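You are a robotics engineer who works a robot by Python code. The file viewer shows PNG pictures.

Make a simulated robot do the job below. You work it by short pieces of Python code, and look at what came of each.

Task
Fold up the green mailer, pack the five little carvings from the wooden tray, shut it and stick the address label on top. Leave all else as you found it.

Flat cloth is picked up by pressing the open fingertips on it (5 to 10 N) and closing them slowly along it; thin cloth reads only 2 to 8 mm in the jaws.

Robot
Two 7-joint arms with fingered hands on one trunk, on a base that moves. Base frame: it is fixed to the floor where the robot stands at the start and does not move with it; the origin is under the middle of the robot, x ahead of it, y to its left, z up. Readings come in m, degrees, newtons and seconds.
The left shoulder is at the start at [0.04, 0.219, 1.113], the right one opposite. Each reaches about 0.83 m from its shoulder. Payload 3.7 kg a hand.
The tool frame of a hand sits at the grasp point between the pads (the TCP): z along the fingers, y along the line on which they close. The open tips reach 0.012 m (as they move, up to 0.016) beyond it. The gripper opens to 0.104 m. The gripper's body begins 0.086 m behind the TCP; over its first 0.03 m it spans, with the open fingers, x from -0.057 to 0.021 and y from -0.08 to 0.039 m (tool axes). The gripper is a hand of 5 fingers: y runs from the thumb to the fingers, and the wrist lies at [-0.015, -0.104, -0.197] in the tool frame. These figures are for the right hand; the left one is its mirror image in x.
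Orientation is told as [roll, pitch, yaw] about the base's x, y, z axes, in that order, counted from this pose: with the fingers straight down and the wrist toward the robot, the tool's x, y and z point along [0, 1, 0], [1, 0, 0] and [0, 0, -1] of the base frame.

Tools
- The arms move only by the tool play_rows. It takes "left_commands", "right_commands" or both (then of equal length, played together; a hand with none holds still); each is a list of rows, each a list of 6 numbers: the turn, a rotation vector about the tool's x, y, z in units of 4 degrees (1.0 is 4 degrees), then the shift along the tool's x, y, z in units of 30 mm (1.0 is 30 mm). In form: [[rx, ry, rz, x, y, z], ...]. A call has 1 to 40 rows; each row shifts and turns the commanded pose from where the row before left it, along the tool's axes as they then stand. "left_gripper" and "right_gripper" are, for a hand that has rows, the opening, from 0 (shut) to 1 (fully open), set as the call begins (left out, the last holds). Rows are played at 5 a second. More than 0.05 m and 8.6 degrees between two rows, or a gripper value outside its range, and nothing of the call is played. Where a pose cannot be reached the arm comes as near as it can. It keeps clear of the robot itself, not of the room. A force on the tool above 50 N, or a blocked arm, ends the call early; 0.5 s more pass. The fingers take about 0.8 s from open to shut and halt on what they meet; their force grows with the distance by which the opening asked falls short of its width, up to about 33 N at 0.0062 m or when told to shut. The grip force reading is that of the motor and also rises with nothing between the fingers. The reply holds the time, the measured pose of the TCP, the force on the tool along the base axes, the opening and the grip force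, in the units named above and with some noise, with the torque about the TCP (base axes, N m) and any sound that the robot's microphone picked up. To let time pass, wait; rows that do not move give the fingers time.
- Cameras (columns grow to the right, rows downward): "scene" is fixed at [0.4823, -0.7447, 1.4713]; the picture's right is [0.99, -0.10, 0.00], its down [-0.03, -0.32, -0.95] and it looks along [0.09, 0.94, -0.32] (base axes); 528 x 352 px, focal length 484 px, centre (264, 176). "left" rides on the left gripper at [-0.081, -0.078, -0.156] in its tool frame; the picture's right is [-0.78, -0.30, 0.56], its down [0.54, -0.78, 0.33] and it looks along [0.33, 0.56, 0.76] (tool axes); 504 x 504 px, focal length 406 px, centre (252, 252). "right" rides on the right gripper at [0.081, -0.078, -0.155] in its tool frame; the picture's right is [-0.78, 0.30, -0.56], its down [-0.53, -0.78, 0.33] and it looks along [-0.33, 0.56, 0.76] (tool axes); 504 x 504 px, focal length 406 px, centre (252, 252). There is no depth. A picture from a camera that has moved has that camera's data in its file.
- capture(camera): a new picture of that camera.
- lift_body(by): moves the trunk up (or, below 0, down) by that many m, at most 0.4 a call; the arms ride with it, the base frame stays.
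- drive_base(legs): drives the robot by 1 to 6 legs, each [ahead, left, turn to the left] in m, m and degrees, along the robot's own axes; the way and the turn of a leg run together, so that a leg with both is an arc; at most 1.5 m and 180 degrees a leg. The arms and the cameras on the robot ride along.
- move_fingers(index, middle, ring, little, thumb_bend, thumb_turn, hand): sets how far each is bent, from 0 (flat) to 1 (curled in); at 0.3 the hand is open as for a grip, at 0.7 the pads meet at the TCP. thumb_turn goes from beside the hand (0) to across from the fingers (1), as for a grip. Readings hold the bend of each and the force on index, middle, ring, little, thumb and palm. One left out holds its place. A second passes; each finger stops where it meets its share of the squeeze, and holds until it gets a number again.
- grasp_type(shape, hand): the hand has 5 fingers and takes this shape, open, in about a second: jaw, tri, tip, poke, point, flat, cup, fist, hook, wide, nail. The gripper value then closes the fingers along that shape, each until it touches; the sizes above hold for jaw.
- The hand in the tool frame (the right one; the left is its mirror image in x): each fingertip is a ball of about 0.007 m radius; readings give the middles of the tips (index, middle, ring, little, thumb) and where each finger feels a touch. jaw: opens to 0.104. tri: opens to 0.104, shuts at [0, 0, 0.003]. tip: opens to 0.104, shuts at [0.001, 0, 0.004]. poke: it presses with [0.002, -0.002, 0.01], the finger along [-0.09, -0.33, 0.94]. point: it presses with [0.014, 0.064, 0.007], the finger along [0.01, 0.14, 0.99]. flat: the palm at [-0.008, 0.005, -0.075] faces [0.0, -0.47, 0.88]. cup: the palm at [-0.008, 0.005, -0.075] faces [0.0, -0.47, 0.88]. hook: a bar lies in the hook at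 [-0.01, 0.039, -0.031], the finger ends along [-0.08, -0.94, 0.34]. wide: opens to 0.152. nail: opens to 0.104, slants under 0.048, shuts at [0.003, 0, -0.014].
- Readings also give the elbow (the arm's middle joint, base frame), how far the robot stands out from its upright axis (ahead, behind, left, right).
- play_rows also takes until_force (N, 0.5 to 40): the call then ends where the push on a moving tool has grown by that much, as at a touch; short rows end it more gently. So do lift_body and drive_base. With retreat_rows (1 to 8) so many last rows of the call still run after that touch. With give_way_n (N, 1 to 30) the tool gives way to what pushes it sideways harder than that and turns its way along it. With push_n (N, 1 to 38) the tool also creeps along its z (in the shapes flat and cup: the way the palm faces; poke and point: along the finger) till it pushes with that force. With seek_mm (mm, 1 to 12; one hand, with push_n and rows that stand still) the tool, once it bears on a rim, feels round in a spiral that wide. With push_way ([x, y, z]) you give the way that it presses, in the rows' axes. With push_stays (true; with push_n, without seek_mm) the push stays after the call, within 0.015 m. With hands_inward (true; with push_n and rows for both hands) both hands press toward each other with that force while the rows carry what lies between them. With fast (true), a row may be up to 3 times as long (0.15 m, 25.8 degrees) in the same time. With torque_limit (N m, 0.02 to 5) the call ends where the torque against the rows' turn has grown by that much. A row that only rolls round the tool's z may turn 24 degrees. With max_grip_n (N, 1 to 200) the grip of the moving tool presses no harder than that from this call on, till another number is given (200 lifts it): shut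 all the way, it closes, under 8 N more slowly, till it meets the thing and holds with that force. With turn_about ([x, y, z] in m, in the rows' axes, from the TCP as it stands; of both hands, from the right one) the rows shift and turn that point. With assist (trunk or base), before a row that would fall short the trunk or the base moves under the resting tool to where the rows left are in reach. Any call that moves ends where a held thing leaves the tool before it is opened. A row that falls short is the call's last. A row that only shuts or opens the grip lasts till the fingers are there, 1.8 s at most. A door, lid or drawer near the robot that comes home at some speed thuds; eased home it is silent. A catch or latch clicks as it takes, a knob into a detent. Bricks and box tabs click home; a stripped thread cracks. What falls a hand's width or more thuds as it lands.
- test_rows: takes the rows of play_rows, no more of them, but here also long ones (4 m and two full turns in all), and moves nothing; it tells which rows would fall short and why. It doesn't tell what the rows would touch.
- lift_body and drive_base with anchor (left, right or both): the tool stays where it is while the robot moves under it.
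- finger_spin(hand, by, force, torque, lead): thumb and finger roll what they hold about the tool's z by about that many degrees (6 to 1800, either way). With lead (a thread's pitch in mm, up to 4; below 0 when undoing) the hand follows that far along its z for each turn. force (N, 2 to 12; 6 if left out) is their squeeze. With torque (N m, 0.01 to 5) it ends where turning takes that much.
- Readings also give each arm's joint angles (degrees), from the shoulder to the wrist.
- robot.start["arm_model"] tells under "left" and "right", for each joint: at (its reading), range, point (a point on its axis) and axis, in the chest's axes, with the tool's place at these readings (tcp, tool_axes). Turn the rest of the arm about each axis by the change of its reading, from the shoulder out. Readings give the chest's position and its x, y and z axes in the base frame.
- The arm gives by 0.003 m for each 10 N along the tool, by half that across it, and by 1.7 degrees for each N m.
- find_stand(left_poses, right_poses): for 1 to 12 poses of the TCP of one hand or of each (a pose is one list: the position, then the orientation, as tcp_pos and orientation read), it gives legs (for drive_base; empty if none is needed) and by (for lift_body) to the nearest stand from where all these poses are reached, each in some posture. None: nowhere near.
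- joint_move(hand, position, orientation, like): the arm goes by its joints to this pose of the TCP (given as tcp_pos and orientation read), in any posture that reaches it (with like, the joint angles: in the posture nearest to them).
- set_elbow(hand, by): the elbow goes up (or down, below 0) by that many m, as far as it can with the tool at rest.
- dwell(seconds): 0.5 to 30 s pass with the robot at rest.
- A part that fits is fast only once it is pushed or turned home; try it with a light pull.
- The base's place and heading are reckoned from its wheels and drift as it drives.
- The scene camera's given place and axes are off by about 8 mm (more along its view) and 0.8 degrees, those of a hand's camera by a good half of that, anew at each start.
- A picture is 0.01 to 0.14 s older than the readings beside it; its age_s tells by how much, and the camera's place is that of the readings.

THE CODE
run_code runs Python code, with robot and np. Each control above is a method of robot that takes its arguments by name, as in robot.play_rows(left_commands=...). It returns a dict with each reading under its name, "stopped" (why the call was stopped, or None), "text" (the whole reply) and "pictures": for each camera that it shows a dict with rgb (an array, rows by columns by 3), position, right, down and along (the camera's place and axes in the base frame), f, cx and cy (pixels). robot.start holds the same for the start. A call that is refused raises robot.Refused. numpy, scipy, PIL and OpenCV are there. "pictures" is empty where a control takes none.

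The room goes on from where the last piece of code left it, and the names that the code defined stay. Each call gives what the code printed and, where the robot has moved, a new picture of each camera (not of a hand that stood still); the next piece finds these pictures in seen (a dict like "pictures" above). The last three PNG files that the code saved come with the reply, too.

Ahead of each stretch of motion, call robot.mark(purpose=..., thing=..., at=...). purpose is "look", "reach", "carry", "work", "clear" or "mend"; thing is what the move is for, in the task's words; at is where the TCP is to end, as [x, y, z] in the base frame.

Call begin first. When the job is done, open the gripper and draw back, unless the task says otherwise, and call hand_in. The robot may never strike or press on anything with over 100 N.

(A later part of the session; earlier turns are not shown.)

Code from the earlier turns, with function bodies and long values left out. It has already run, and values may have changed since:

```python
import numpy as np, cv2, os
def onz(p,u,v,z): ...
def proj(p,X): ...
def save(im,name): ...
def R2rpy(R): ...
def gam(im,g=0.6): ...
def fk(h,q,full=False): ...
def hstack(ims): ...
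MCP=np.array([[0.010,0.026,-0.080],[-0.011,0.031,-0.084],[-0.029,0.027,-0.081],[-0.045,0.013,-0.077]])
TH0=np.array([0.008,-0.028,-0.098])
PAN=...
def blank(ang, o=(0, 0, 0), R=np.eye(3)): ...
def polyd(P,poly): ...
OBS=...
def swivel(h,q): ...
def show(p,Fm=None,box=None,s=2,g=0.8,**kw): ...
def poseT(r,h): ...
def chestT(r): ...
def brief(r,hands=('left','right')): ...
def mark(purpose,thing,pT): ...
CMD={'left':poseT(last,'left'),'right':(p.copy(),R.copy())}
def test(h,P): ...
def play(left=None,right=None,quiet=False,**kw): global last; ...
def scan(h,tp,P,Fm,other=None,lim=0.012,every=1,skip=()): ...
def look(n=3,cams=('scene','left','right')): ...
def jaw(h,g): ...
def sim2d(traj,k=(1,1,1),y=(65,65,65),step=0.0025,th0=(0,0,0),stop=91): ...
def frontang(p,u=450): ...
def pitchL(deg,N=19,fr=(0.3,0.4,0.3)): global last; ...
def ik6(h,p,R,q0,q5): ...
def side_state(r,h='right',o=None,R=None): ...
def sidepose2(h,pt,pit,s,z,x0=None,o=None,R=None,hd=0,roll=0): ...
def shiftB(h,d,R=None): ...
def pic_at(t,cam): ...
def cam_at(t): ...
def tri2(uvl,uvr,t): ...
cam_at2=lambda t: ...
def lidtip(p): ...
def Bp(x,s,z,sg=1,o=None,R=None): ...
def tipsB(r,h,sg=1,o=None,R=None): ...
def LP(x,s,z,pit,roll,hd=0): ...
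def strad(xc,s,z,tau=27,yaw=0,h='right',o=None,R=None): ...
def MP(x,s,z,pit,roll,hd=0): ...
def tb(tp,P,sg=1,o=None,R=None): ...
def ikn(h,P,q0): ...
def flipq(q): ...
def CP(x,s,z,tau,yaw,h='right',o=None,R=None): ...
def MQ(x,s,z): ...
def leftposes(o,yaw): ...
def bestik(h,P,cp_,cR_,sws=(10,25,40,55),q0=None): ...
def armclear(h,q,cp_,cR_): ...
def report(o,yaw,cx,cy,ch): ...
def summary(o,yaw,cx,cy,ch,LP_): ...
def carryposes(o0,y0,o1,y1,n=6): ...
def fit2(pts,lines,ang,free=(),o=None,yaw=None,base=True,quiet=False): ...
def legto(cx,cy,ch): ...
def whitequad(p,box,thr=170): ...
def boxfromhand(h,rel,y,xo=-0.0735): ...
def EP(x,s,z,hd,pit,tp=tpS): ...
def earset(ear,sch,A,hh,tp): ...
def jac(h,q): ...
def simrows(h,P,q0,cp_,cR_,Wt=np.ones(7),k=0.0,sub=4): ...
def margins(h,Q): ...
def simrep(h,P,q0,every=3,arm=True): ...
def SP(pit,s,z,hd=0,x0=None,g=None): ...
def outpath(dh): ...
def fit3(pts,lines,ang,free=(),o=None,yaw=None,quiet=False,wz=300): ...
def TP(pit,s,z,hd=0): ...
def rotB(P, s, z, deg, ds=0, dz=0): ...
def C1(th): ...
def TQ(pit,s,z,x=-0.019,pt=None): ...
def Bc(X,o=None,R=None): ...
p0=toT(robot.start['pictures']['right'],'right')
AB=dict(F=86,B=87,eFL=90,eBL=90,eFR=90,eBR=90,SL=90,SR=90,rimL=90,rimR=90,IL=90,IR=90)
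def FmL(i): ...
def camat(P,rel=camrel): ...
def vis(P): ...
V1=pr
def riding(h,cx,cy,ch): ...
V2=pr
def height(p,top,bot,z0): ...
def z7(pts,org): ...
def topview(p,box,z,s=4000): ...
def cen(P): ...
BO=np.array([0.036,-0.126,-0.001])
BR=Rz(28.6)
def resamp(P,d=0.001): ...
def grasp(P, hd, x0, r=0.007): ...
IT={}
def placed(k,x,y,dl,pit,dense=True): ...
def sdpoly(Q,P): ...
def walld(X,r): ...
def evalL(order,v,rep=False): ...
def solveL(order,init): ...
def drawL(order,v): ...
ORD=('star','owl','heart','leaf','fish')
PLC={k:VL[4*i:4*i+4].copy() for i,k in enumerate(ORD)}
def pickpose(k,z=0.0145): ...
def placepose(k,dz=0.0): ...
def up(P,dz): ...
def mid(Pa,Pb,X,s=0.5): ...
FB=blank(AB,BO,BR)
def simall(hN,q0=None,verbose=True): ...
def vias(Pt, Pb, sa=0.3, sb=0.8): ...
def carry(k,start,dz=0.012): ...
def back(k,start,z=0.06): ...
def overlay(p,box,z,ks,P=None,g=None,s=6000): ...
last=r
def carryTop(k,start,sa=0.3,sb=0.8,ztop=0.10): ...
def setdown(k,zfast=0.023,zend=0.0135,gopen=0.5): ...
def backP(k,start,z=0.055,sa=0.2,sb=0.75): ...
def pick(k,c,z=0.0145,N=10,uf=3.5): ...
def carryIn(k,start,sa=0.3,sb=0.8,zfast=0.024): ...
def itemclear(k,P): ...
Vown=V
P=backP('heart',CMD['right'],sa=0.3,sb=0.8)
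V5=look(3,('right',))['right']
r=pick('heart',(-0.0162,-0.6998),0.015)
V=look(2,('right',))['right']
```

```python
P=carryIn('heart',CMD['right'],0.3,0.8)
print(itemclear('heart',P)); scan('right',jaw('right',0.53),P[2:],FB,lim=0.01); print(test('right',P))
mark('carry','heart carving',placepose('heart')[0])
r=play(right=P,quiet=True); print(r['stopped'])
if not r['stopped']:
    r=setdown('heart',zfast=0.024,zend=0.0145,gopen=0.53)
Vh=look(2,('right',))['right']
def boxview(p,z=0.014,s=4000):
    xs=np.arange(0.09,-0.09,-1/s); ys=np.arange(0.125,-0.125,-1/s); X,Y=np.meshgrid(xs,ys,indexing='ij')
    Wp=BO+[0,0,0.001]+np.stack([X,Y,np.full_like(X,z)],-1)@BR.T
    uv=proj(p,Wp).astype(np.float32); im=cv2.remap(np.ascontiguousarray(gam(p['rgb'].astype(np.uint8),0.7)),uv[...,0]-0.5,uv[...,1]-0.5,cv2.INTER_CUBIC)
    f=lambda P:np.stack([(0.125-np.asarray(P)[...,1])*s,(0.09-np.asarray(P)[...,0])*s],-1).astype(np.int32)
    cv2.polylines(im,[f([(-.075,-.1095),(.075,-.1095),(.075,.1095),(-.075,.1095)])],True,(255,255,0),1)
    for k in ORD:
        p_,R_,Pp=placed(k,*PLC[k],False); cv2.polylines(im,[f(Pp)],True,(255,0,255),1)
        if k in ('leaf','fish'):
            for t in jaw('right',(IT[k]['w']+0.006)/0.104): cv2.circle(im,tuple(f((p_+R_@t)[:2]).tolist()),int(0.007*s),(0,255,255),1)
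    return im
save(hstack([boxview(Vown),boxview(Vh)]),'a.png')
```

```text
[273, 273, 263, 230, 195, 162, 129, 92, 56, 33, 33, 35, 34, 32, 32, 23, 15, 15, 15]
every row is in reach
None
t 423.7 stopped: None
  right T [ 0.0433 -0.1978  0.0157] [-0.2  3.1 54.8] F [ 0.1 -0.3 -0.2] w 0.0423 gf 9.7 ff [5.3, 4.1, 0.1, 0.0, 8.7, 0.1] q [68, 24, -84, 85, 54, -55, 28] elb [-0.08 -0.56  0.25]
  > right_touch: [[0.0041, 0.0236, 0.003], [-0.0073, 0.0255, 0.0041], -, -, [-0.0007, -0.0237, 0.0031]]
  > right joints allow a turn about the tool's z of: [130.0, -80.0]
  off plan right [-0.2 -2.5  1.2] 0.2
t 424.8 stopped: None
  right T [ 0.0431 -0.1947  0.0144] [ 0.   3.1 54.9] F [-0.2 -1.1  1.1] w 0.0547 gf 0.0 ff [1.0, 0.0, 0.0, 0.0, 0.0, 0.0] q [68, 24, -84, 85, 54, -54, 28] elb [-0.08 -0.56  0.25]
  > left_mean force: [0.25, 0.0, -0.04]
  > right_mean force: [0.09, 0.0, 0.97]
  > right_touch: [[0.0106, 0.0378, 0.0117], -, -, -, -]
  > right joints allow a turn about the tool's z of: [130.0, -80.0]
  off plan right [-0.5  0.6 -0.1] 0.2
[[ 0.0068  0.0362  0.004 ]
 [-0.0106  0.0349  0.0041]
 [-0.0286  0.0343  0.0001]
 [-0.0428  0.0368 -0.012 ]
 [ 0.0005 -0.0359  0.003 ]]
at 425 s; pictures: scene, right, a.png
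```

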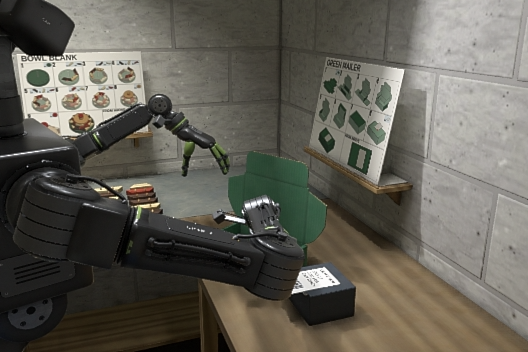

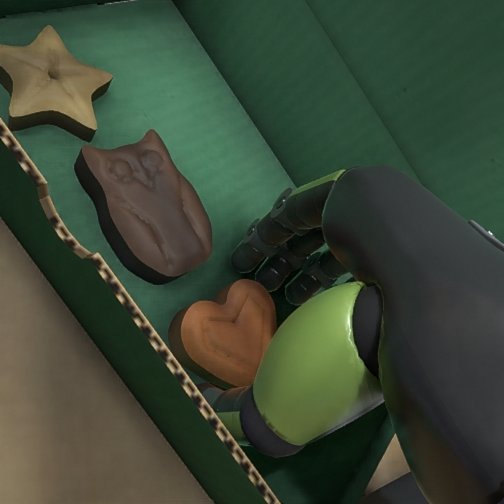

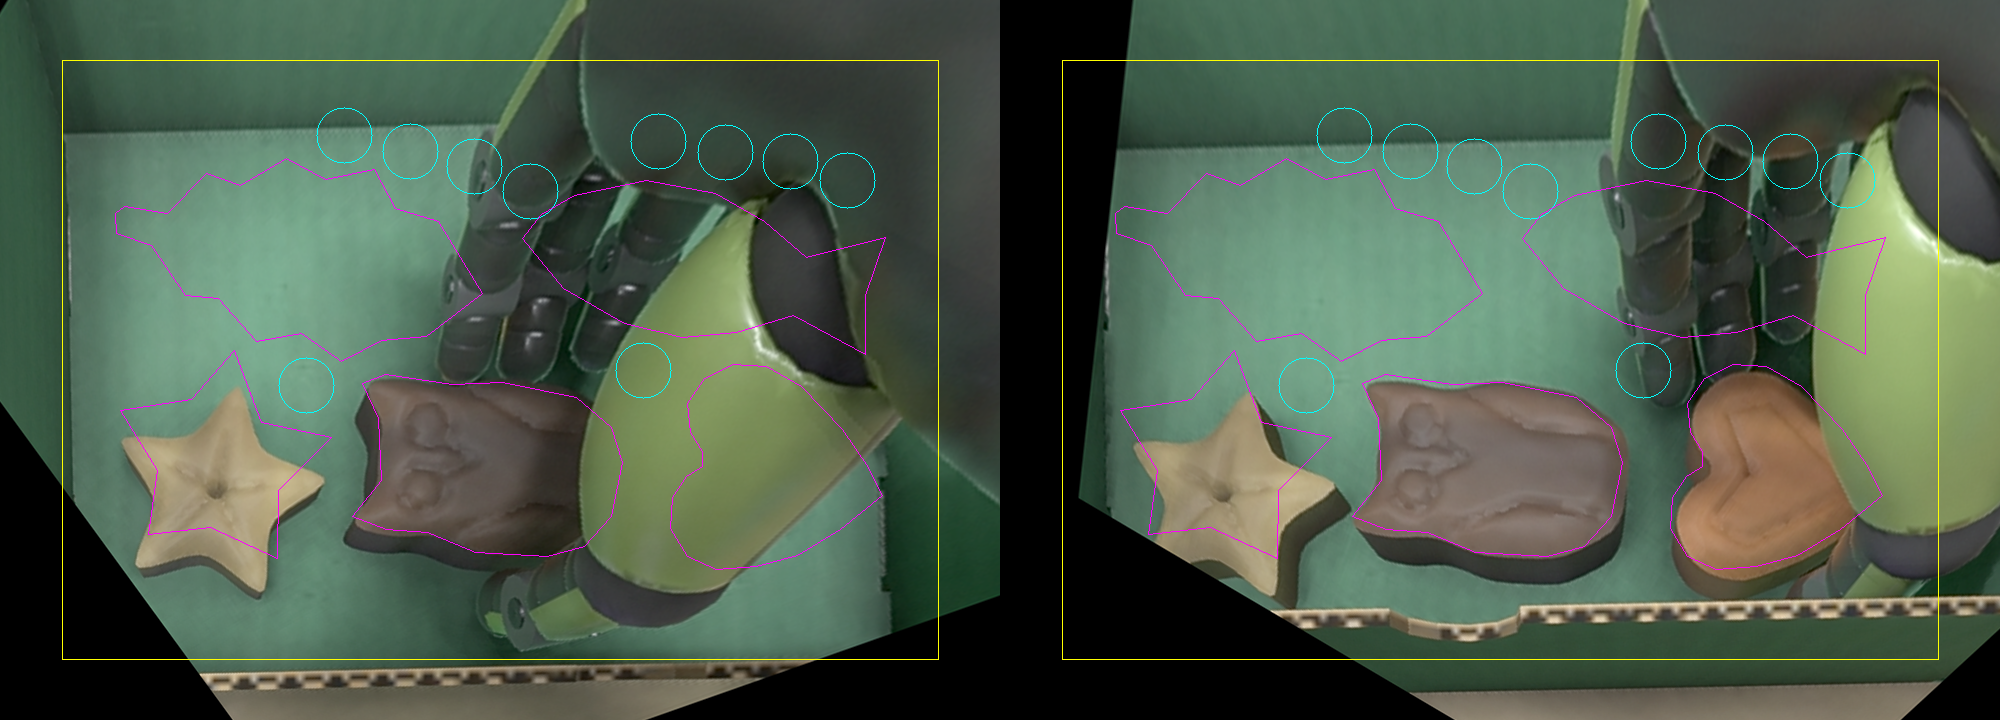

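```python
PLC['leaf'][0]-=0.002; PLC['fish'][0]-=0.002
cp,cR=chestT(last)
P=backP('leaf',CMD['right'],sa=0.25,sb=0.8); Q=simrep('right',P,last['right_joint angles'],every=4); print(swivel('right',Q[-1]),test('right',P))
P2=carryIn('leaf',pickpose('leaf')); Q2=simrep('right',P2,ikn('right',pickpose('leaf'),Q[-1]),every=4)
scan('right',jaw('right',0.53),P[1:12],FB,lim=0.008)
```

```text
0 [68, 24, -84, 85, 54, -54, 28] m 46 err 3 ('label', 89, array([-0.08, -0.56,  0.25]))
   4 [76, 33, -79, 95, 62, -64, 29] m 49 err 0 ('label', 180, array([-0.07, -0.61,  0.3 ]))
   8 [74, 57, -75, 104, 68, -61, 24] m 40 err 0 ('disp', 207, array([-0.13, -0.73,  0.31]))
   12 [70, 75, -73, 97, 77, -52, 12] m 47 err 0 ('table', 261, array([-0.2 , -0.8 ,  0.33]))
   16 [63, 83, -76, 79, 92, -40, -5] m 64 err 0 ('table', 213, array([-0.23, -0.82,  0.34]))
   18 [60, 83, -76, 73, 99, -37, -12] m 64 err 0 ('table', 196, array([-0.24, -0.82,  0.34]))
101.48489472265318 every row is in reach
   0 [56, 80, -78, 69, 102, -31, -15] m 62 err 0 ('table', 156, array([-0.23, -0.82,  0.32]))
   4 [64, 83, -75, 89, 79, -41, 13] m 55 err 0 ('table', 229, array([-0.23, -0.82,  0.34]))
   8 [68, 73, -74, 109, 53, -56, 48] m 35 err 0 ('disp', 234, array([-0.19, -0.8 ,  0.32]))
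   12 [70, 50, -75, 115, 38, -76, 68] m 29 err 0 ('label', 187, array([-0.11, -0.7 ,  0.29]))
   16 [72, 21, -79, 100, 30, -87, 77] m 28 err 0 ('label', 174, array([-0.07, -0.55,  0.27]))
   20 [70, -3, -85, 73, 24, -80, 81] m 20 err 0 ('label', 156, array([-0.1 , -0.42,  0.25]))
   22 [66, -4, -87, 69, 21, -76, 83] m 19 err 0 ('label', 137, array([-0.11, -0.42,  0.23]))
at 427 s; pictures: scene
```

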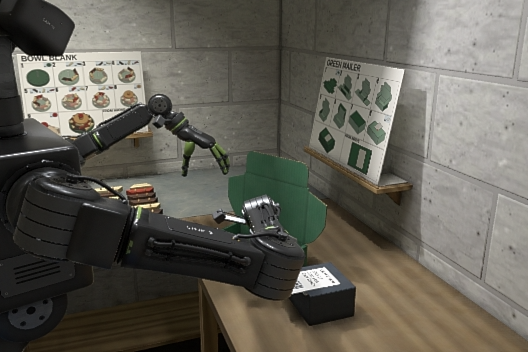

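```python
mark('reach','leaf carving',pickpose('leaf')[0])
r=play(right=P)
V6=look(3,('right',))['right']
save(overlay(V6,(0.085,0.205,-0.835,-0.705),0.0115,['leaf'],pickpose('leaf'),0.53),'a.png')
```

```text
t 431.7 stopped: None
  right T [ 0.1424 -0.7789  0.0563] [ 0.  -0.1 13.3] F [0.  0.8 0. ] w 0.0556 gf 0.0 ff [0.1, 0.0, 0.1, 0.0, 0.0, 0.0] q [55, 83, -70, 73, 98, -38, -12] elb [-0.24 -0.83  0.33]
  > right joints allow a turn about the tool's z of: [140.0, -50.0]
  off plan right [-1.2 -0.8  1.3] 0.4
at 432 s; pictures: scene, right, a.png
```

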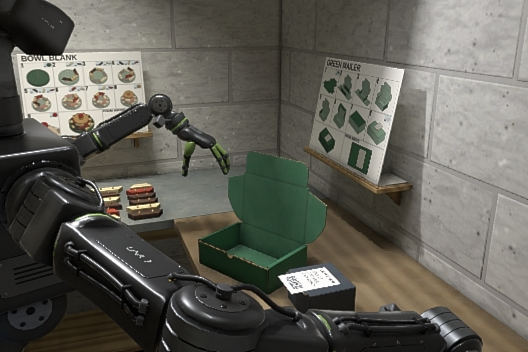

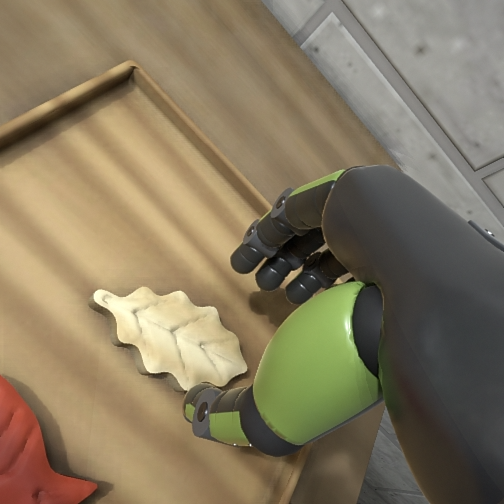

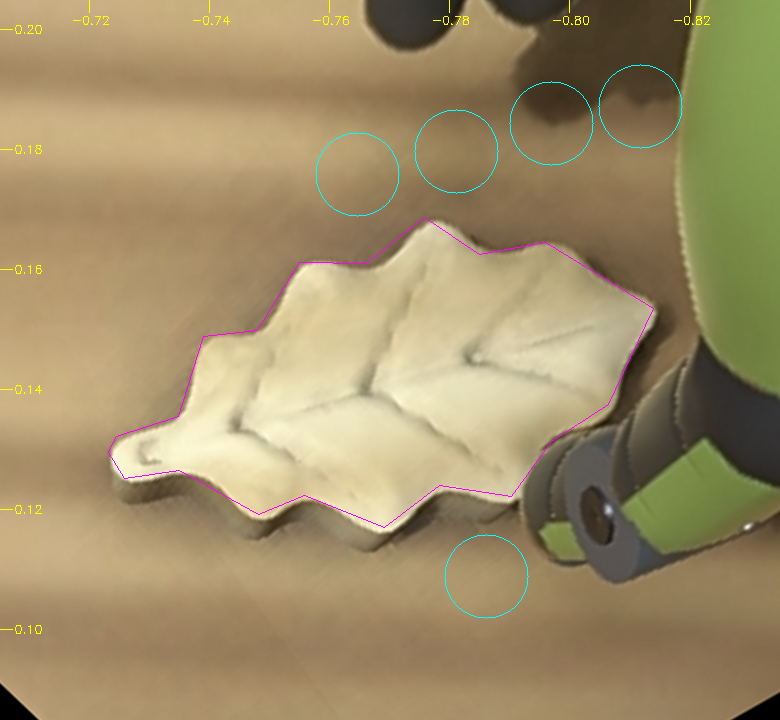

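```python
r=pick('leaf',(0.1437,-0.7770),0.0138)
V=look(2,('right',))['right']; save(show(V,None,(80,200,400,480),3,0.8),'a.png')
```

```text
t 434.2 stopped: None
  right T [ 0.1426 -0.7764  0.0153] [ 0.1 -0.1 12.9] F [-0.6 -0.6 -0.1] w 0.0556 gf 0.0 ff [0.0, 0.0, 0.1, 0.1, 0.1, 0.0] q [50, 80, -71, 70, 100, -32, -14] elb [-0.23 -0.82  0.32]
  > right joints allow a turn about the tool's z of: [0.0, -50.0]
  off plan right [-1.1  0.6  1.5] 0.2
t 436.2 stopped: None
  right T [ 0.1425 -0.7766  0.0156] [ 0.1 -0.1 12.9] F [-0.5  0.2 -0.5] w 0.0343 gf 8.2 ff [4.1, 2.2, 2.0, 0.0, 7.0, 0.1] q [50, 80, -71, 70, 100, -32, -14] elb [-0.23 -0.82  0.32]
  > left_mean force: [-0.17, 0.11, -0.15]
  > right_mean force: [0.06, -0.14, 0.12]
  > right_touch: [[0.0031, 0.0207, 0.0035], [-0.0081, 0.0197, 0.0039], [-0.0242, 0.0186, 0.0001], -, [-0.001, -0.0217, 0.003]]
  > right joints allow a turn about the tool's z of: [0.0, -50.0]
  off plan right [-1.2  0.4  1.8] 0.2
[[ 0.006   0.0243  0.0039]
 [-0.0124  0.0241  0.0047]
 [-0.028   0.0211 -0.0004]
 [-0.0428  0.0218 -0.0123]
 [-0.0003 -0.0269  0.0025]]
at 436 s; pictures: scene, right, a.png
```

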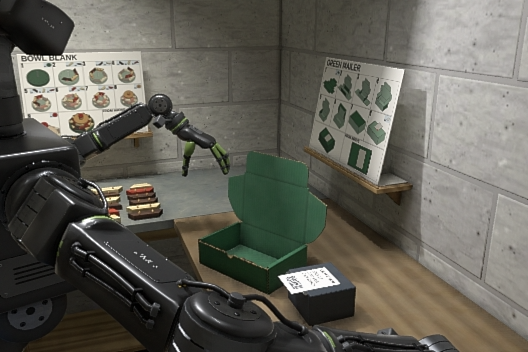

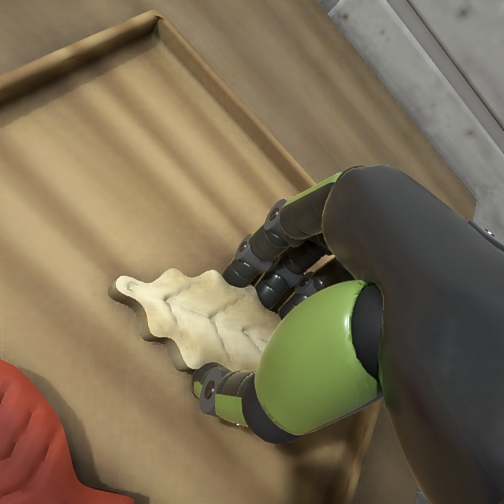

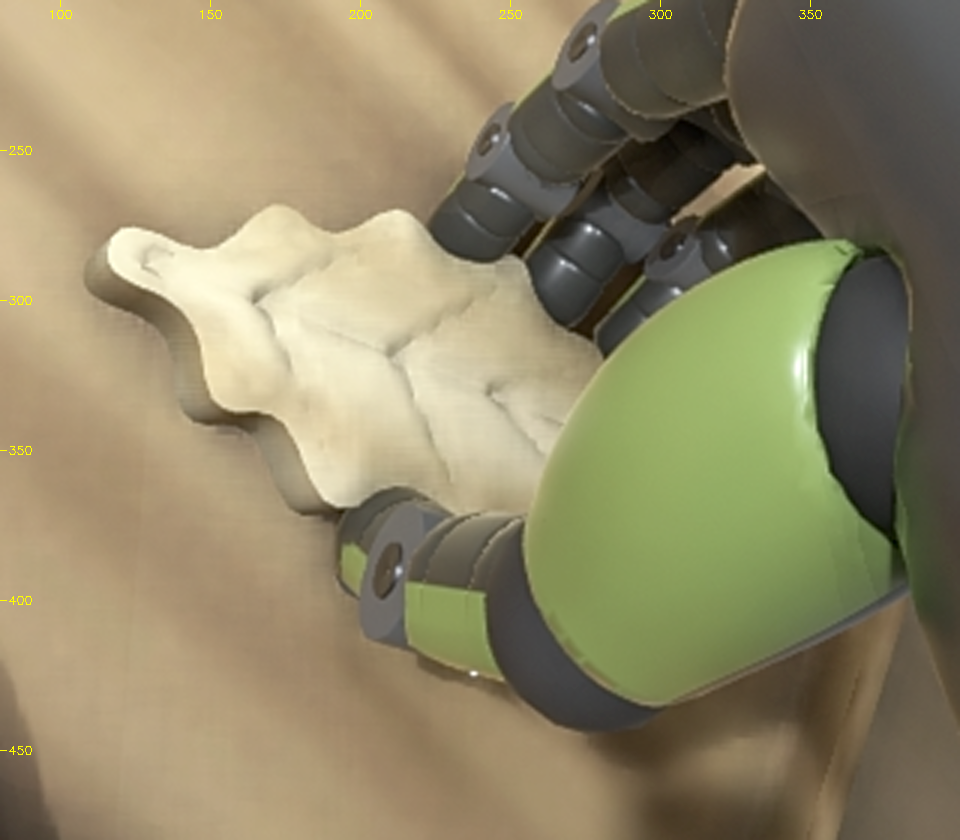

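```python
PLC['leaf'][3]=-7.5; PLC['fish'][3]=-7
BO=BO+BR@np.array([-0.002,0.001,0]); FB=blank(AB,BO,BR); PLC['leaf'][0]+=0.002; PLC['fish'][0]+=0.002; PLC['leaf'][1]-=0.001; PLC['fish'][1]-=0.001
P=carryIn('leaf',CMD['right'],0.3,0.8,zfast=0.026)
print(itemclear('leaf',P)); scan('right',jaw('right',0.48),P[2:],FB,lim=0.012); print(test('right',P))
mark('carry','leaf carving',placepose('leaf')[0])
r=play(right=P,quiet=True); print(r['stopped'])
if not r['stopped']:
    r=setdown('leaf',zfast=0.026,zend=0.0165,gopen=0.48)
Vl=look(2,('right',))['right']; save(boxview(Vl,0.011),'a.png')
```

```text
[310, 309, 300, 264, 226, 189, 151, 112, 74, 43, 33, 33, 34, 34, 33, 34, 35, 44, 49, 34, 16, 16, 16]
   row 18 lid:index 12 
   row 19 B:index 9 lid:index 10 
   row 20 base:thumb 12 B:index 8 lid:middle 10 
every row is in reach
None
t 445.4 stopped: stopped in row 3 (right hand): the force on the tool changed by as much as was asked; the commanded pose now lies on the row's line, as far along as the tool got
  right T [ 0.0347 -0.0798  0.0187] [ 0.  -7.3 14.6] F [-0.2  0.5  0.5] w 0.0346 gf 9.8 ff [7.4, 4.2, 4.4, 0.0, 9.9, 0.1] q [66, -3, -86, 69, 22, -76, 82] elb [-0.11 -0.42  0.23]
  > right_touch: [[0.0028, 0.0201, 0.0046], [-0.0073, 0.0207, 0.0037], [-0.0236, 0.0187, 0.0057], -, [-0.0014, -0.0211, 0.0022]]
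  > right joints allow a turn about the tool's z of: [40.0, -110.0]
  > stopped in row 3 (right hand): the force on the tool changed by as much as was asked; the commanded pose now lies on the row's line, as far along as the tool got
  off plan right [-1.2 -0.2  2.2] 0.2
t 446.5 stopped: None
  right T [ 0.0351 -0.0796  0.0184] [ 0.  -7.3 14.6] F [-0.1  0.4 -0.7] w 0.0492 gf 0.0 ff [0.0, 0.1, 0.0, 0.1, 0.0, 0.0] q [66, -3, -86, 68, 22, -76, 82] elb [-0.11 -0.42  0.24]
  > left_mean force: [-0.13, -0.1, 0.16]
  > right_mean force: [0.26, 0.2, 0.18]
  > right joints allow a turn about the tool's z of: [40.0, -110.0]
  off plan right [ 0.4  0.2 -0.3] 0.0
[[ 0.0071  0.0336  0.0042]
 [-0.0107  0.0329  0.0045]
 [-0.0281  0.0332  0.    ]
 [-0.0434  0.0338 -0.0123]
 [ 0.0003 -0.0336  0.0034]]
at 447 s; pictures: scene, right, a.png
```

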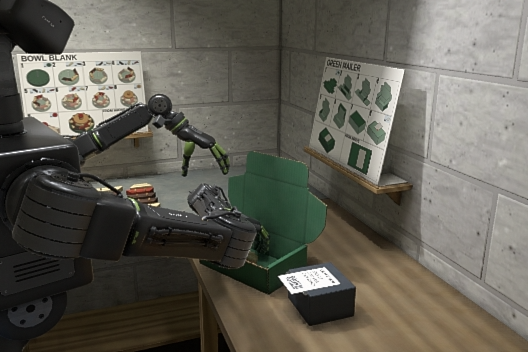

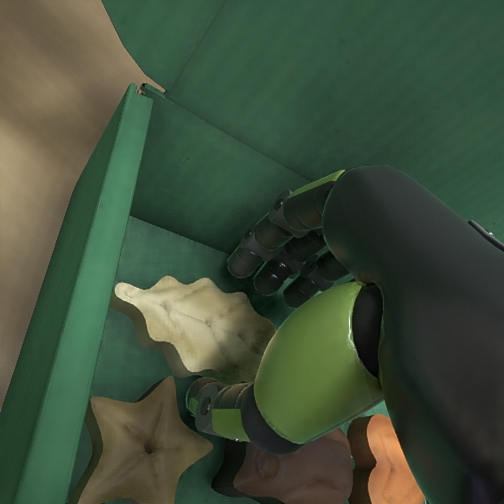

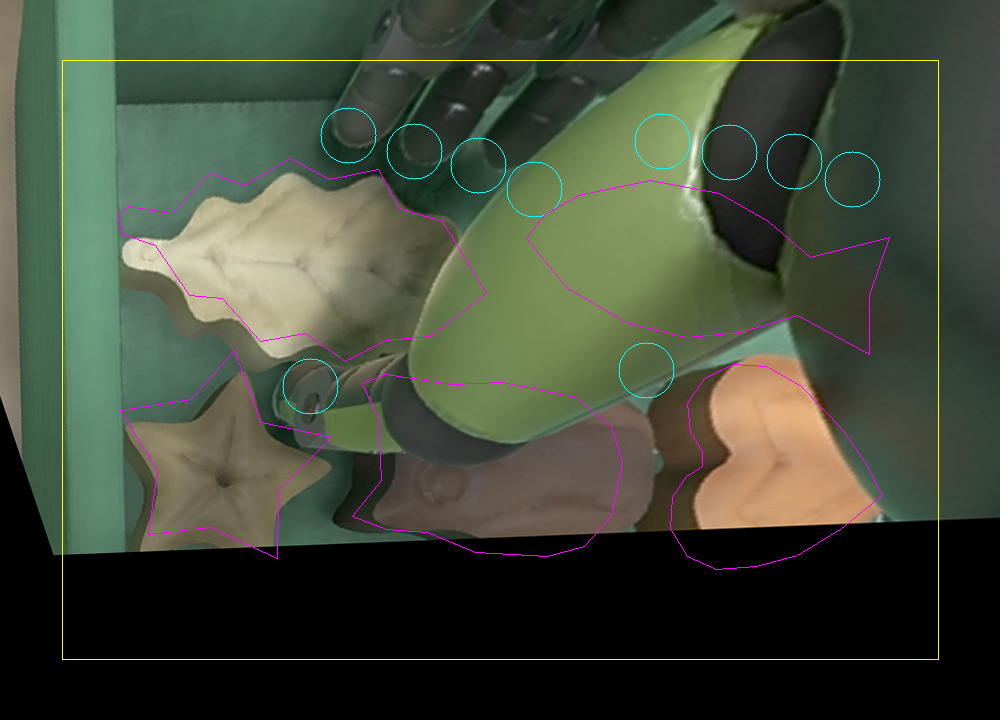

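```python
cp,cR=chestT(last)
P=backP('fish',CMD['right'],sa=0.25,sb=0.8); Q=simrep('right',P,last['right_joint angles'],every=5,arm=False); print(test('right',P))
scan('right',jaw('right',0.48),P[1:12],FB,lim=0.007)
if margins('right',Q).min()>6:
    mark('reach','fish carving',pickpose('fish')[0])
    r=play(right=P)
    V7=look(3,('right',))['right']
    save(overlay(V7,(0.0,0.115,-0.795,-0.675),0.014,['fish'],pickpose('fish'),0.48),'a.png')
```

```text
0 [66, -3, -86, 68, 22, -76, 82] m 20 err 3 
   5 [72, 15, -79, 94, 30, -88, 78] m 27 err 0 
   10 [68, 52, -73, 117, 38, -81, 72] m 27 err 0 
   15 [62, 85, -73, 117, 49, -59, 62] m 27 err 0 
   19 [55, 95, -79, 107, 53, -39, 55] m 37 err 0 
every row is in reach
t 453.6 stopped: None
  right T [ 0.0589 -0.7255  0.0566] [ 0.  -0.1 -4.7] F [ 0.2  0.1 -0.6] w 0.0496 gf 0.1 ff [0.0, 0.0, 0.0, 0.0, 0.0, 0.1] q [55, 95, -78, 107, 54, -40, 54] elb [-0.29 -0.84  0.37]
  > right joints allow a turn about the tool's z of: [150.0, -10.0]
  off plan right [ 1.2 -0.5  1.6] 0.4
at 454 s; pictures: scene, right, a.png
```

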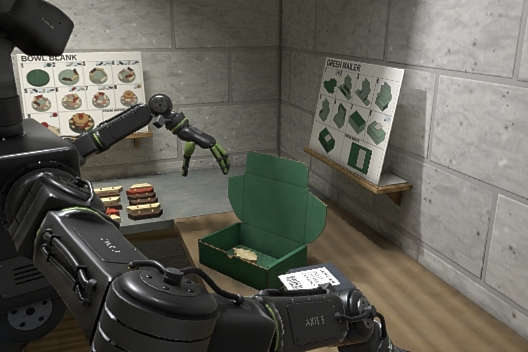

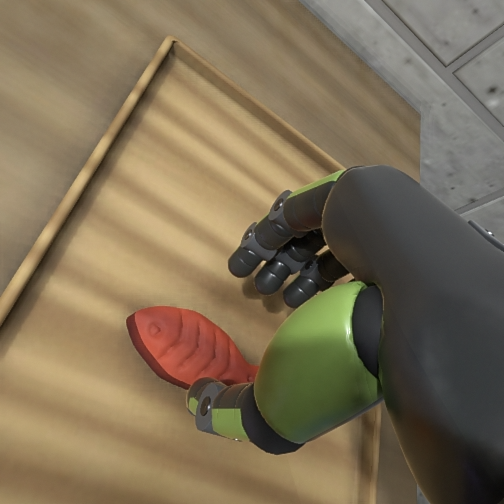

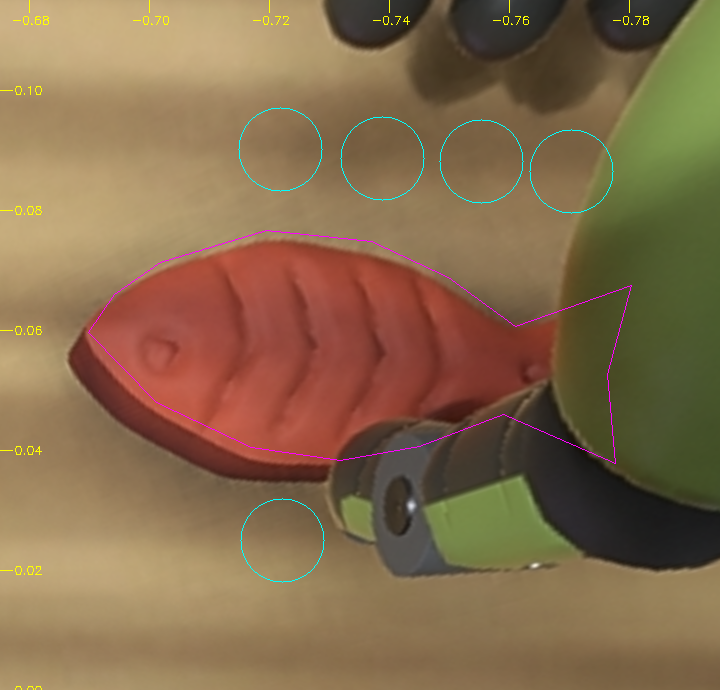

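```python
r=pick('fish',(0.0560,-0.7255),0.0138)
V=look(2,('right',))['right']; save(show(V,None,(80,200,400,480),3,0.8),'a.png')
P=carryIn('fish',CMD['right'],0.3,0.8,zfast=0.025)
print(itemclear('fish',P)); scan('right',jaw('right',0.42),P[2:],FB,lim=0.012); print(test('right',P))
```

```text
t 456.0 stopped: None
  right T [ 0.0578 -0.7247  0.0146] [ 0.1  0.  -4.7] F [0.5 0.3 0.6] w 0.0496 gf 0.1 ff [0.1, 0.6, 0.1, 0.1, 0.1, 0.1] q [52, 92, -82, 104, 46, -34, 61] elb [-0.28 -0.84  0.36]
  > right_touch: [-, [-0.0075, 0.0311, 0.012], -, -, -]
  > right joints allow a turn about the tool's z of: [150.0, -10.0]
  off plan right [1.8 0.8 0.8] 0.4
t 457.9 stopped: None
  right T [ 0.0579 -0.7247  0.0147] [ 0.1 -0.1 -4.7] F [-0.4 -0.1  0.3] w 0.0318 gf 9.9 ff [5.7, 2.9, 0.0, 0.0, 8.8, 0.1] q [52, 92, -82, 104, 46, -34, 61] elb [-0.28 -0.84  0.36]
  > left_mean force: [-0.11, -0.22, 0.05]
  > right_mean force: [0.07, 0.19, 0.29]
  > right_touch: [[0.0047, 0.0183, 0.0042], [-0.0101, 0.0178, 0.0041], -, -, [0.001, -0.0192, 0.0037]]
  > right joints allow a turn about the tool's z of: [150.0, -10.0]
  off plan right [1.9 0.8 0.9] 0.4
[[ 0.0061  0.0229  0.004 ]
 [-0.0106  0.0221  0.0039]
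 [-0.0278  0.0174 -0.0006]
 [-0.0436  0.0187 -0.0113]
 [ 0.0004 -0.0239  0.003 ]]
[278, 277, 268, 233, 196, 159, 122, 84, 49, 34, 33, 34, 34, 31, 29, 31, 22, 13, 13, 13]
   row 15 lid:middle 11 
   row 16 B:middle 9 lid:middle 9 
   row 17 base:thumb 11 B:middle 8 lid:middle 8 
every row is in reach
at 459 s; pictures: scene, right, a.png
```

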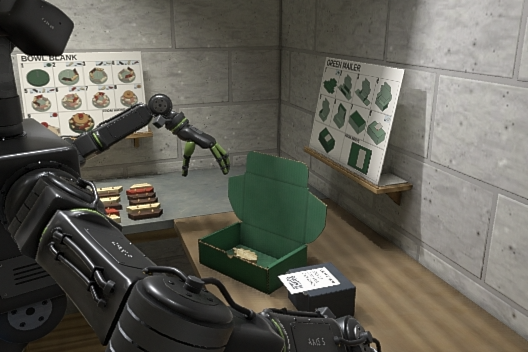

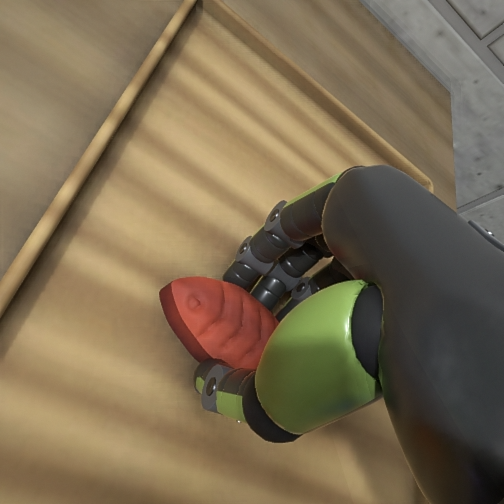

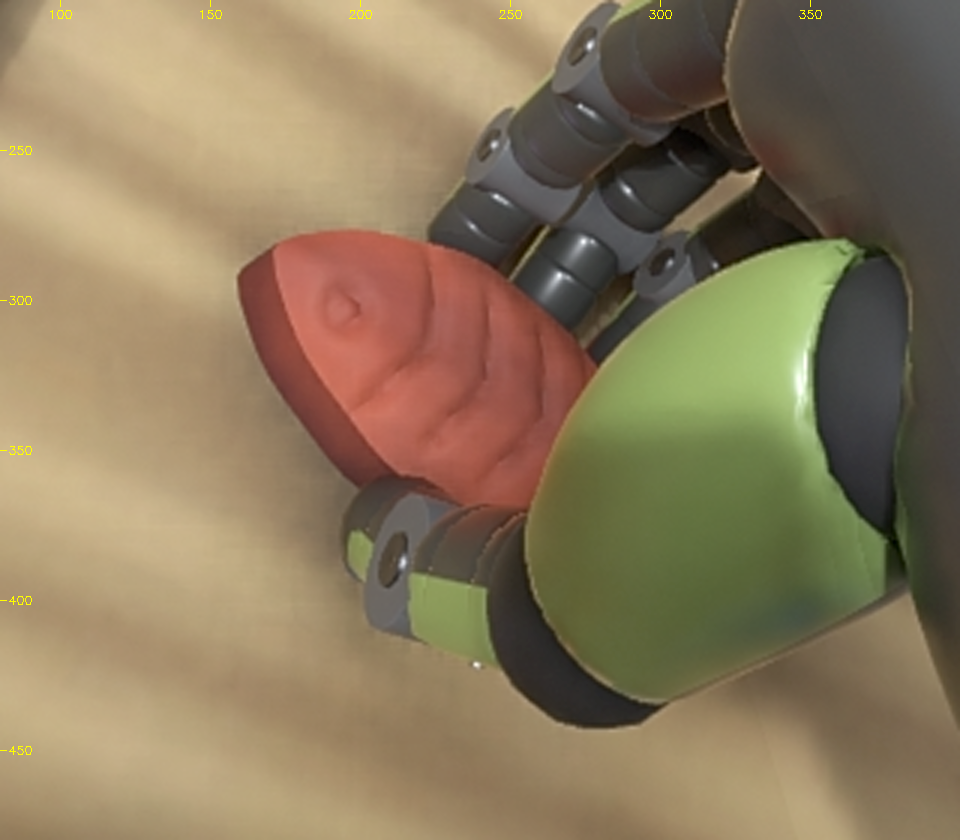

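```python
mark('carry','fish carving',placepose('fish')[0])
r=play(right=P,quiet=True); print(r['stopped'])
if not r['stopped']:
    r=setdown('fish',zfast=0.025,zend=0.0155,gopen=0.42)
Vf=look(2,('right',))['right']; save(boxview(Vf,0.013),'a.png')
```

```text
None
t 465.2 stopped: None
  right T [ 0.0766 -0.1495  0.0173] [-0.1 -7.2 18.8] F [ 0.5  0.1 -0.1] w 0.0309 gf 9.9 ff [5.2, 3.0, 0.2, 0.1, 8.4, 0.0] q [66, 11, -86, 79, 24, -69, 76] elb [-0.09 -0.49  0.23]
  > right_touch: [[0.0046, 0.019, 0.0037], [-0.0111, 0.0173, 0.0043], -, -, [0.0001, -0.0195, 0.0031]]
  > right joints allow a turn about the tool's z of: [70.0, -50.0]
  off plan right [0.5 0.8 1.8] 0.2
t 466.4 stopped: None
  right T [ 0.0771 -0.1491  0.0172] [-0.2 -7.2 18.8] F [ 0.3 -0.4  0.5] w 0.0444 gf 0.2 ff [0.0, 0.0, 0.1, 0.0, 0.6, 0.0] q [66, 11, -86, 78, 24, -69, 76] elb [-0.09 -0.5   0.24]
  > left_mean force: [0.15, -0.01, 0.3]
  > right_mean force: [0.2, -0.19, 0.11]
  > right_touch: [-, -, -, -, [0.003, -0.0364, 0.0067]]
  > right joints allow a turn about the tool's z of: [70.0, -50.0]
  off plan right [0.9 1.3 1.7] 0.3
[[ 0.0057  0.0301  0.0034]
 [-0.0109  0.0291  0.0043]
 [-0.0267  0.0306 -0.0008]
 [-0.0426  0.0309 -0.0126]
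 [ 0.0002 -0.0295  0.0031]]
at 467 s; pictures: scene, right, a.png
```

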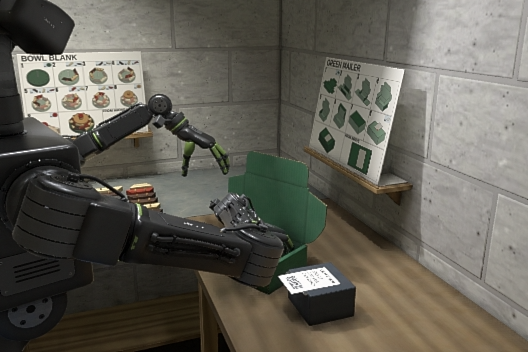

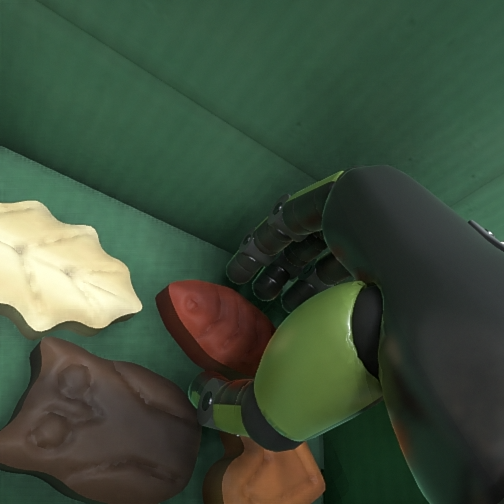

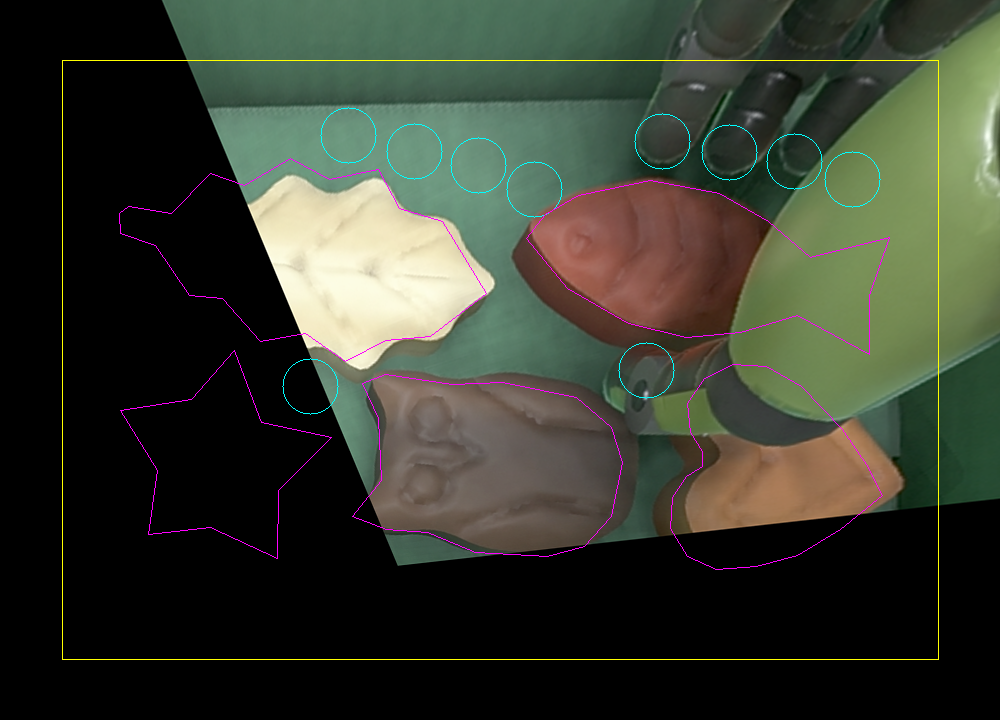

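```python
I3=np.eye(3); O3=np.array([0,0,-0.001])
def BF(lid=0,D=0,T=0,B=None,F=None):
    a=dict(AB); a.update(lid=lid,DL=D,DR=D,T=T)
    if B is not None: a['B']=B
    if F is not None: a['F']=F
    return blank(a,O3,I3)     # box frame: z=0 is the floor's top
def b2T(P): return (BO+[0,0,0.001]+BR@P[0],BR@P[1])
def T2b(P): return (BR.T@(P[0]-BO-[0,0,0.001]),BR.T@P[1])
Mi=np.diag([1,-1,1.]); Mt=np.diag([-1,1,1.])
def mir(P): return (Mi@P[0],Mi@P[1]@Mt)
def tipsG(g):
    t=jaw('right',g).copy(); t[:,2]=[0.004,0.004,0,-0.012,0.003]; t[3,1]=t[2,1]+0.002; return t
def pdist(X,r,Fm,n):
    Rp,t=Fm[n]; Lc=(X-t)@Rp; return np.hypot(polyd(Lc[:,:2],PAN[n][3]),Lc[:,2])-r-0.001,Lc
print(MCP,TH0)
cp,cR=chestT(last)
for h in ('left','right'):
    X,T_,pts,axs=fk(h,np.array(last[h+'_joint angles']),True); print(h,'shoulder in box frame',np.round(T2b((cp+cR@pts[1],I3))[0],3),'wrist',np.round(T2b((cp+cR@pts[5],I3))[0],3),T2b(poseT(last,h))[0],R2rpy(T2b(poseT(last,h))[1]))
print(T2b((cp,I3))[0])
for k in ('disp','label'):
    lo,hi=OBS[k]; print(k,[np.round(T2b((np.array([x,y,hi[2]]),I3))[0],3).tolist() for x in (lo[0],hi[0]) for y in (lo[1],hi[1])])
```

```text
[[ 0.01   0.026 -0.08 ]
 [-0.011  0.031 -0.084]
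 [-0.029  0.027 -0.081]
 [-0.045  0.013 -0.077]] [ 0.008 -0.028 -0.098]
left shoulder in box frame [-0.466  0.261  0.363] wrist [-0.009  0.335  0.385] [0.0532 0.2324 0.1966] [ -0.2     -5.     -51.8553]
right shoulder in box frame [-0.556 -0.168  0.362] wrist [-0.104 -0.037  0.199] [ 0.027  -0.041   0.0172] [-0.2    -7.2    -9.7553]
[-0.5486  0.0569  0.3619]
disp [[-0.111, -0.265, 0.074], [-0.053, -0.158, 0.074], [-0.013, -0.319, 0.074], [0.046, -0.212, 0.074]]
label [[-0.131, -0.231, 0.076], [-0.092, -0.159, 0.076], [-0.027, -0.288, 0.076], [0.012, -0.216, 0.076]]
at 467 s; pictures: none, as the robot has not moved
```

```python
import inspect
LK=look(3)
save(show(LK['scene'],None,s=3),'a.png')
save(hstack([show(LK['left'],None,s=1.8),show(LK['right'],None,s=1.8)]) if False else show(LK['left'],None,s=2),'b.png')
save(show(LK['right'],None,s=2),'c.png')
brief(last)
```

```text
t 466.4 stopped: None
  left T [-0.0308  0.1034  0.1966] [ -0.2  -5.  -23.3] F [ 0.2 -1.2  0.3] w 0.0954 gf 0.0 ff [0.0, 0.0, 0.1, 0.1, 0.0, 0.0] q [55, 52, -32, 89, 79, -77, -18] elb [-0.4   0.17  0.26]
  right T [ 0.0771 -0.1491  0.0172] [-0.2 -7.2 18.8] F [ 0.3 -0.4  0.5] w 0.0444 gf 0.2 ff [0.0, 0.0, 0.1, 0.0, 0.6, 0.0] q [66, 11, -86, 78, 24, -69, 76] elb [-0.09 -0.5   0.24]
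  > left_mean force: [0.15, -0.01, 0.3]
  > right_mean force: [0.2, -0.19, 0.11]
  > right_touch: [-, -, -, -, [0.003, -0.0364, 0.0067]]
  > right joints allow a turn about the tool's z of: [70.0, -50.0]
at 469 s; pictures: a.png, b.png, c.png
```

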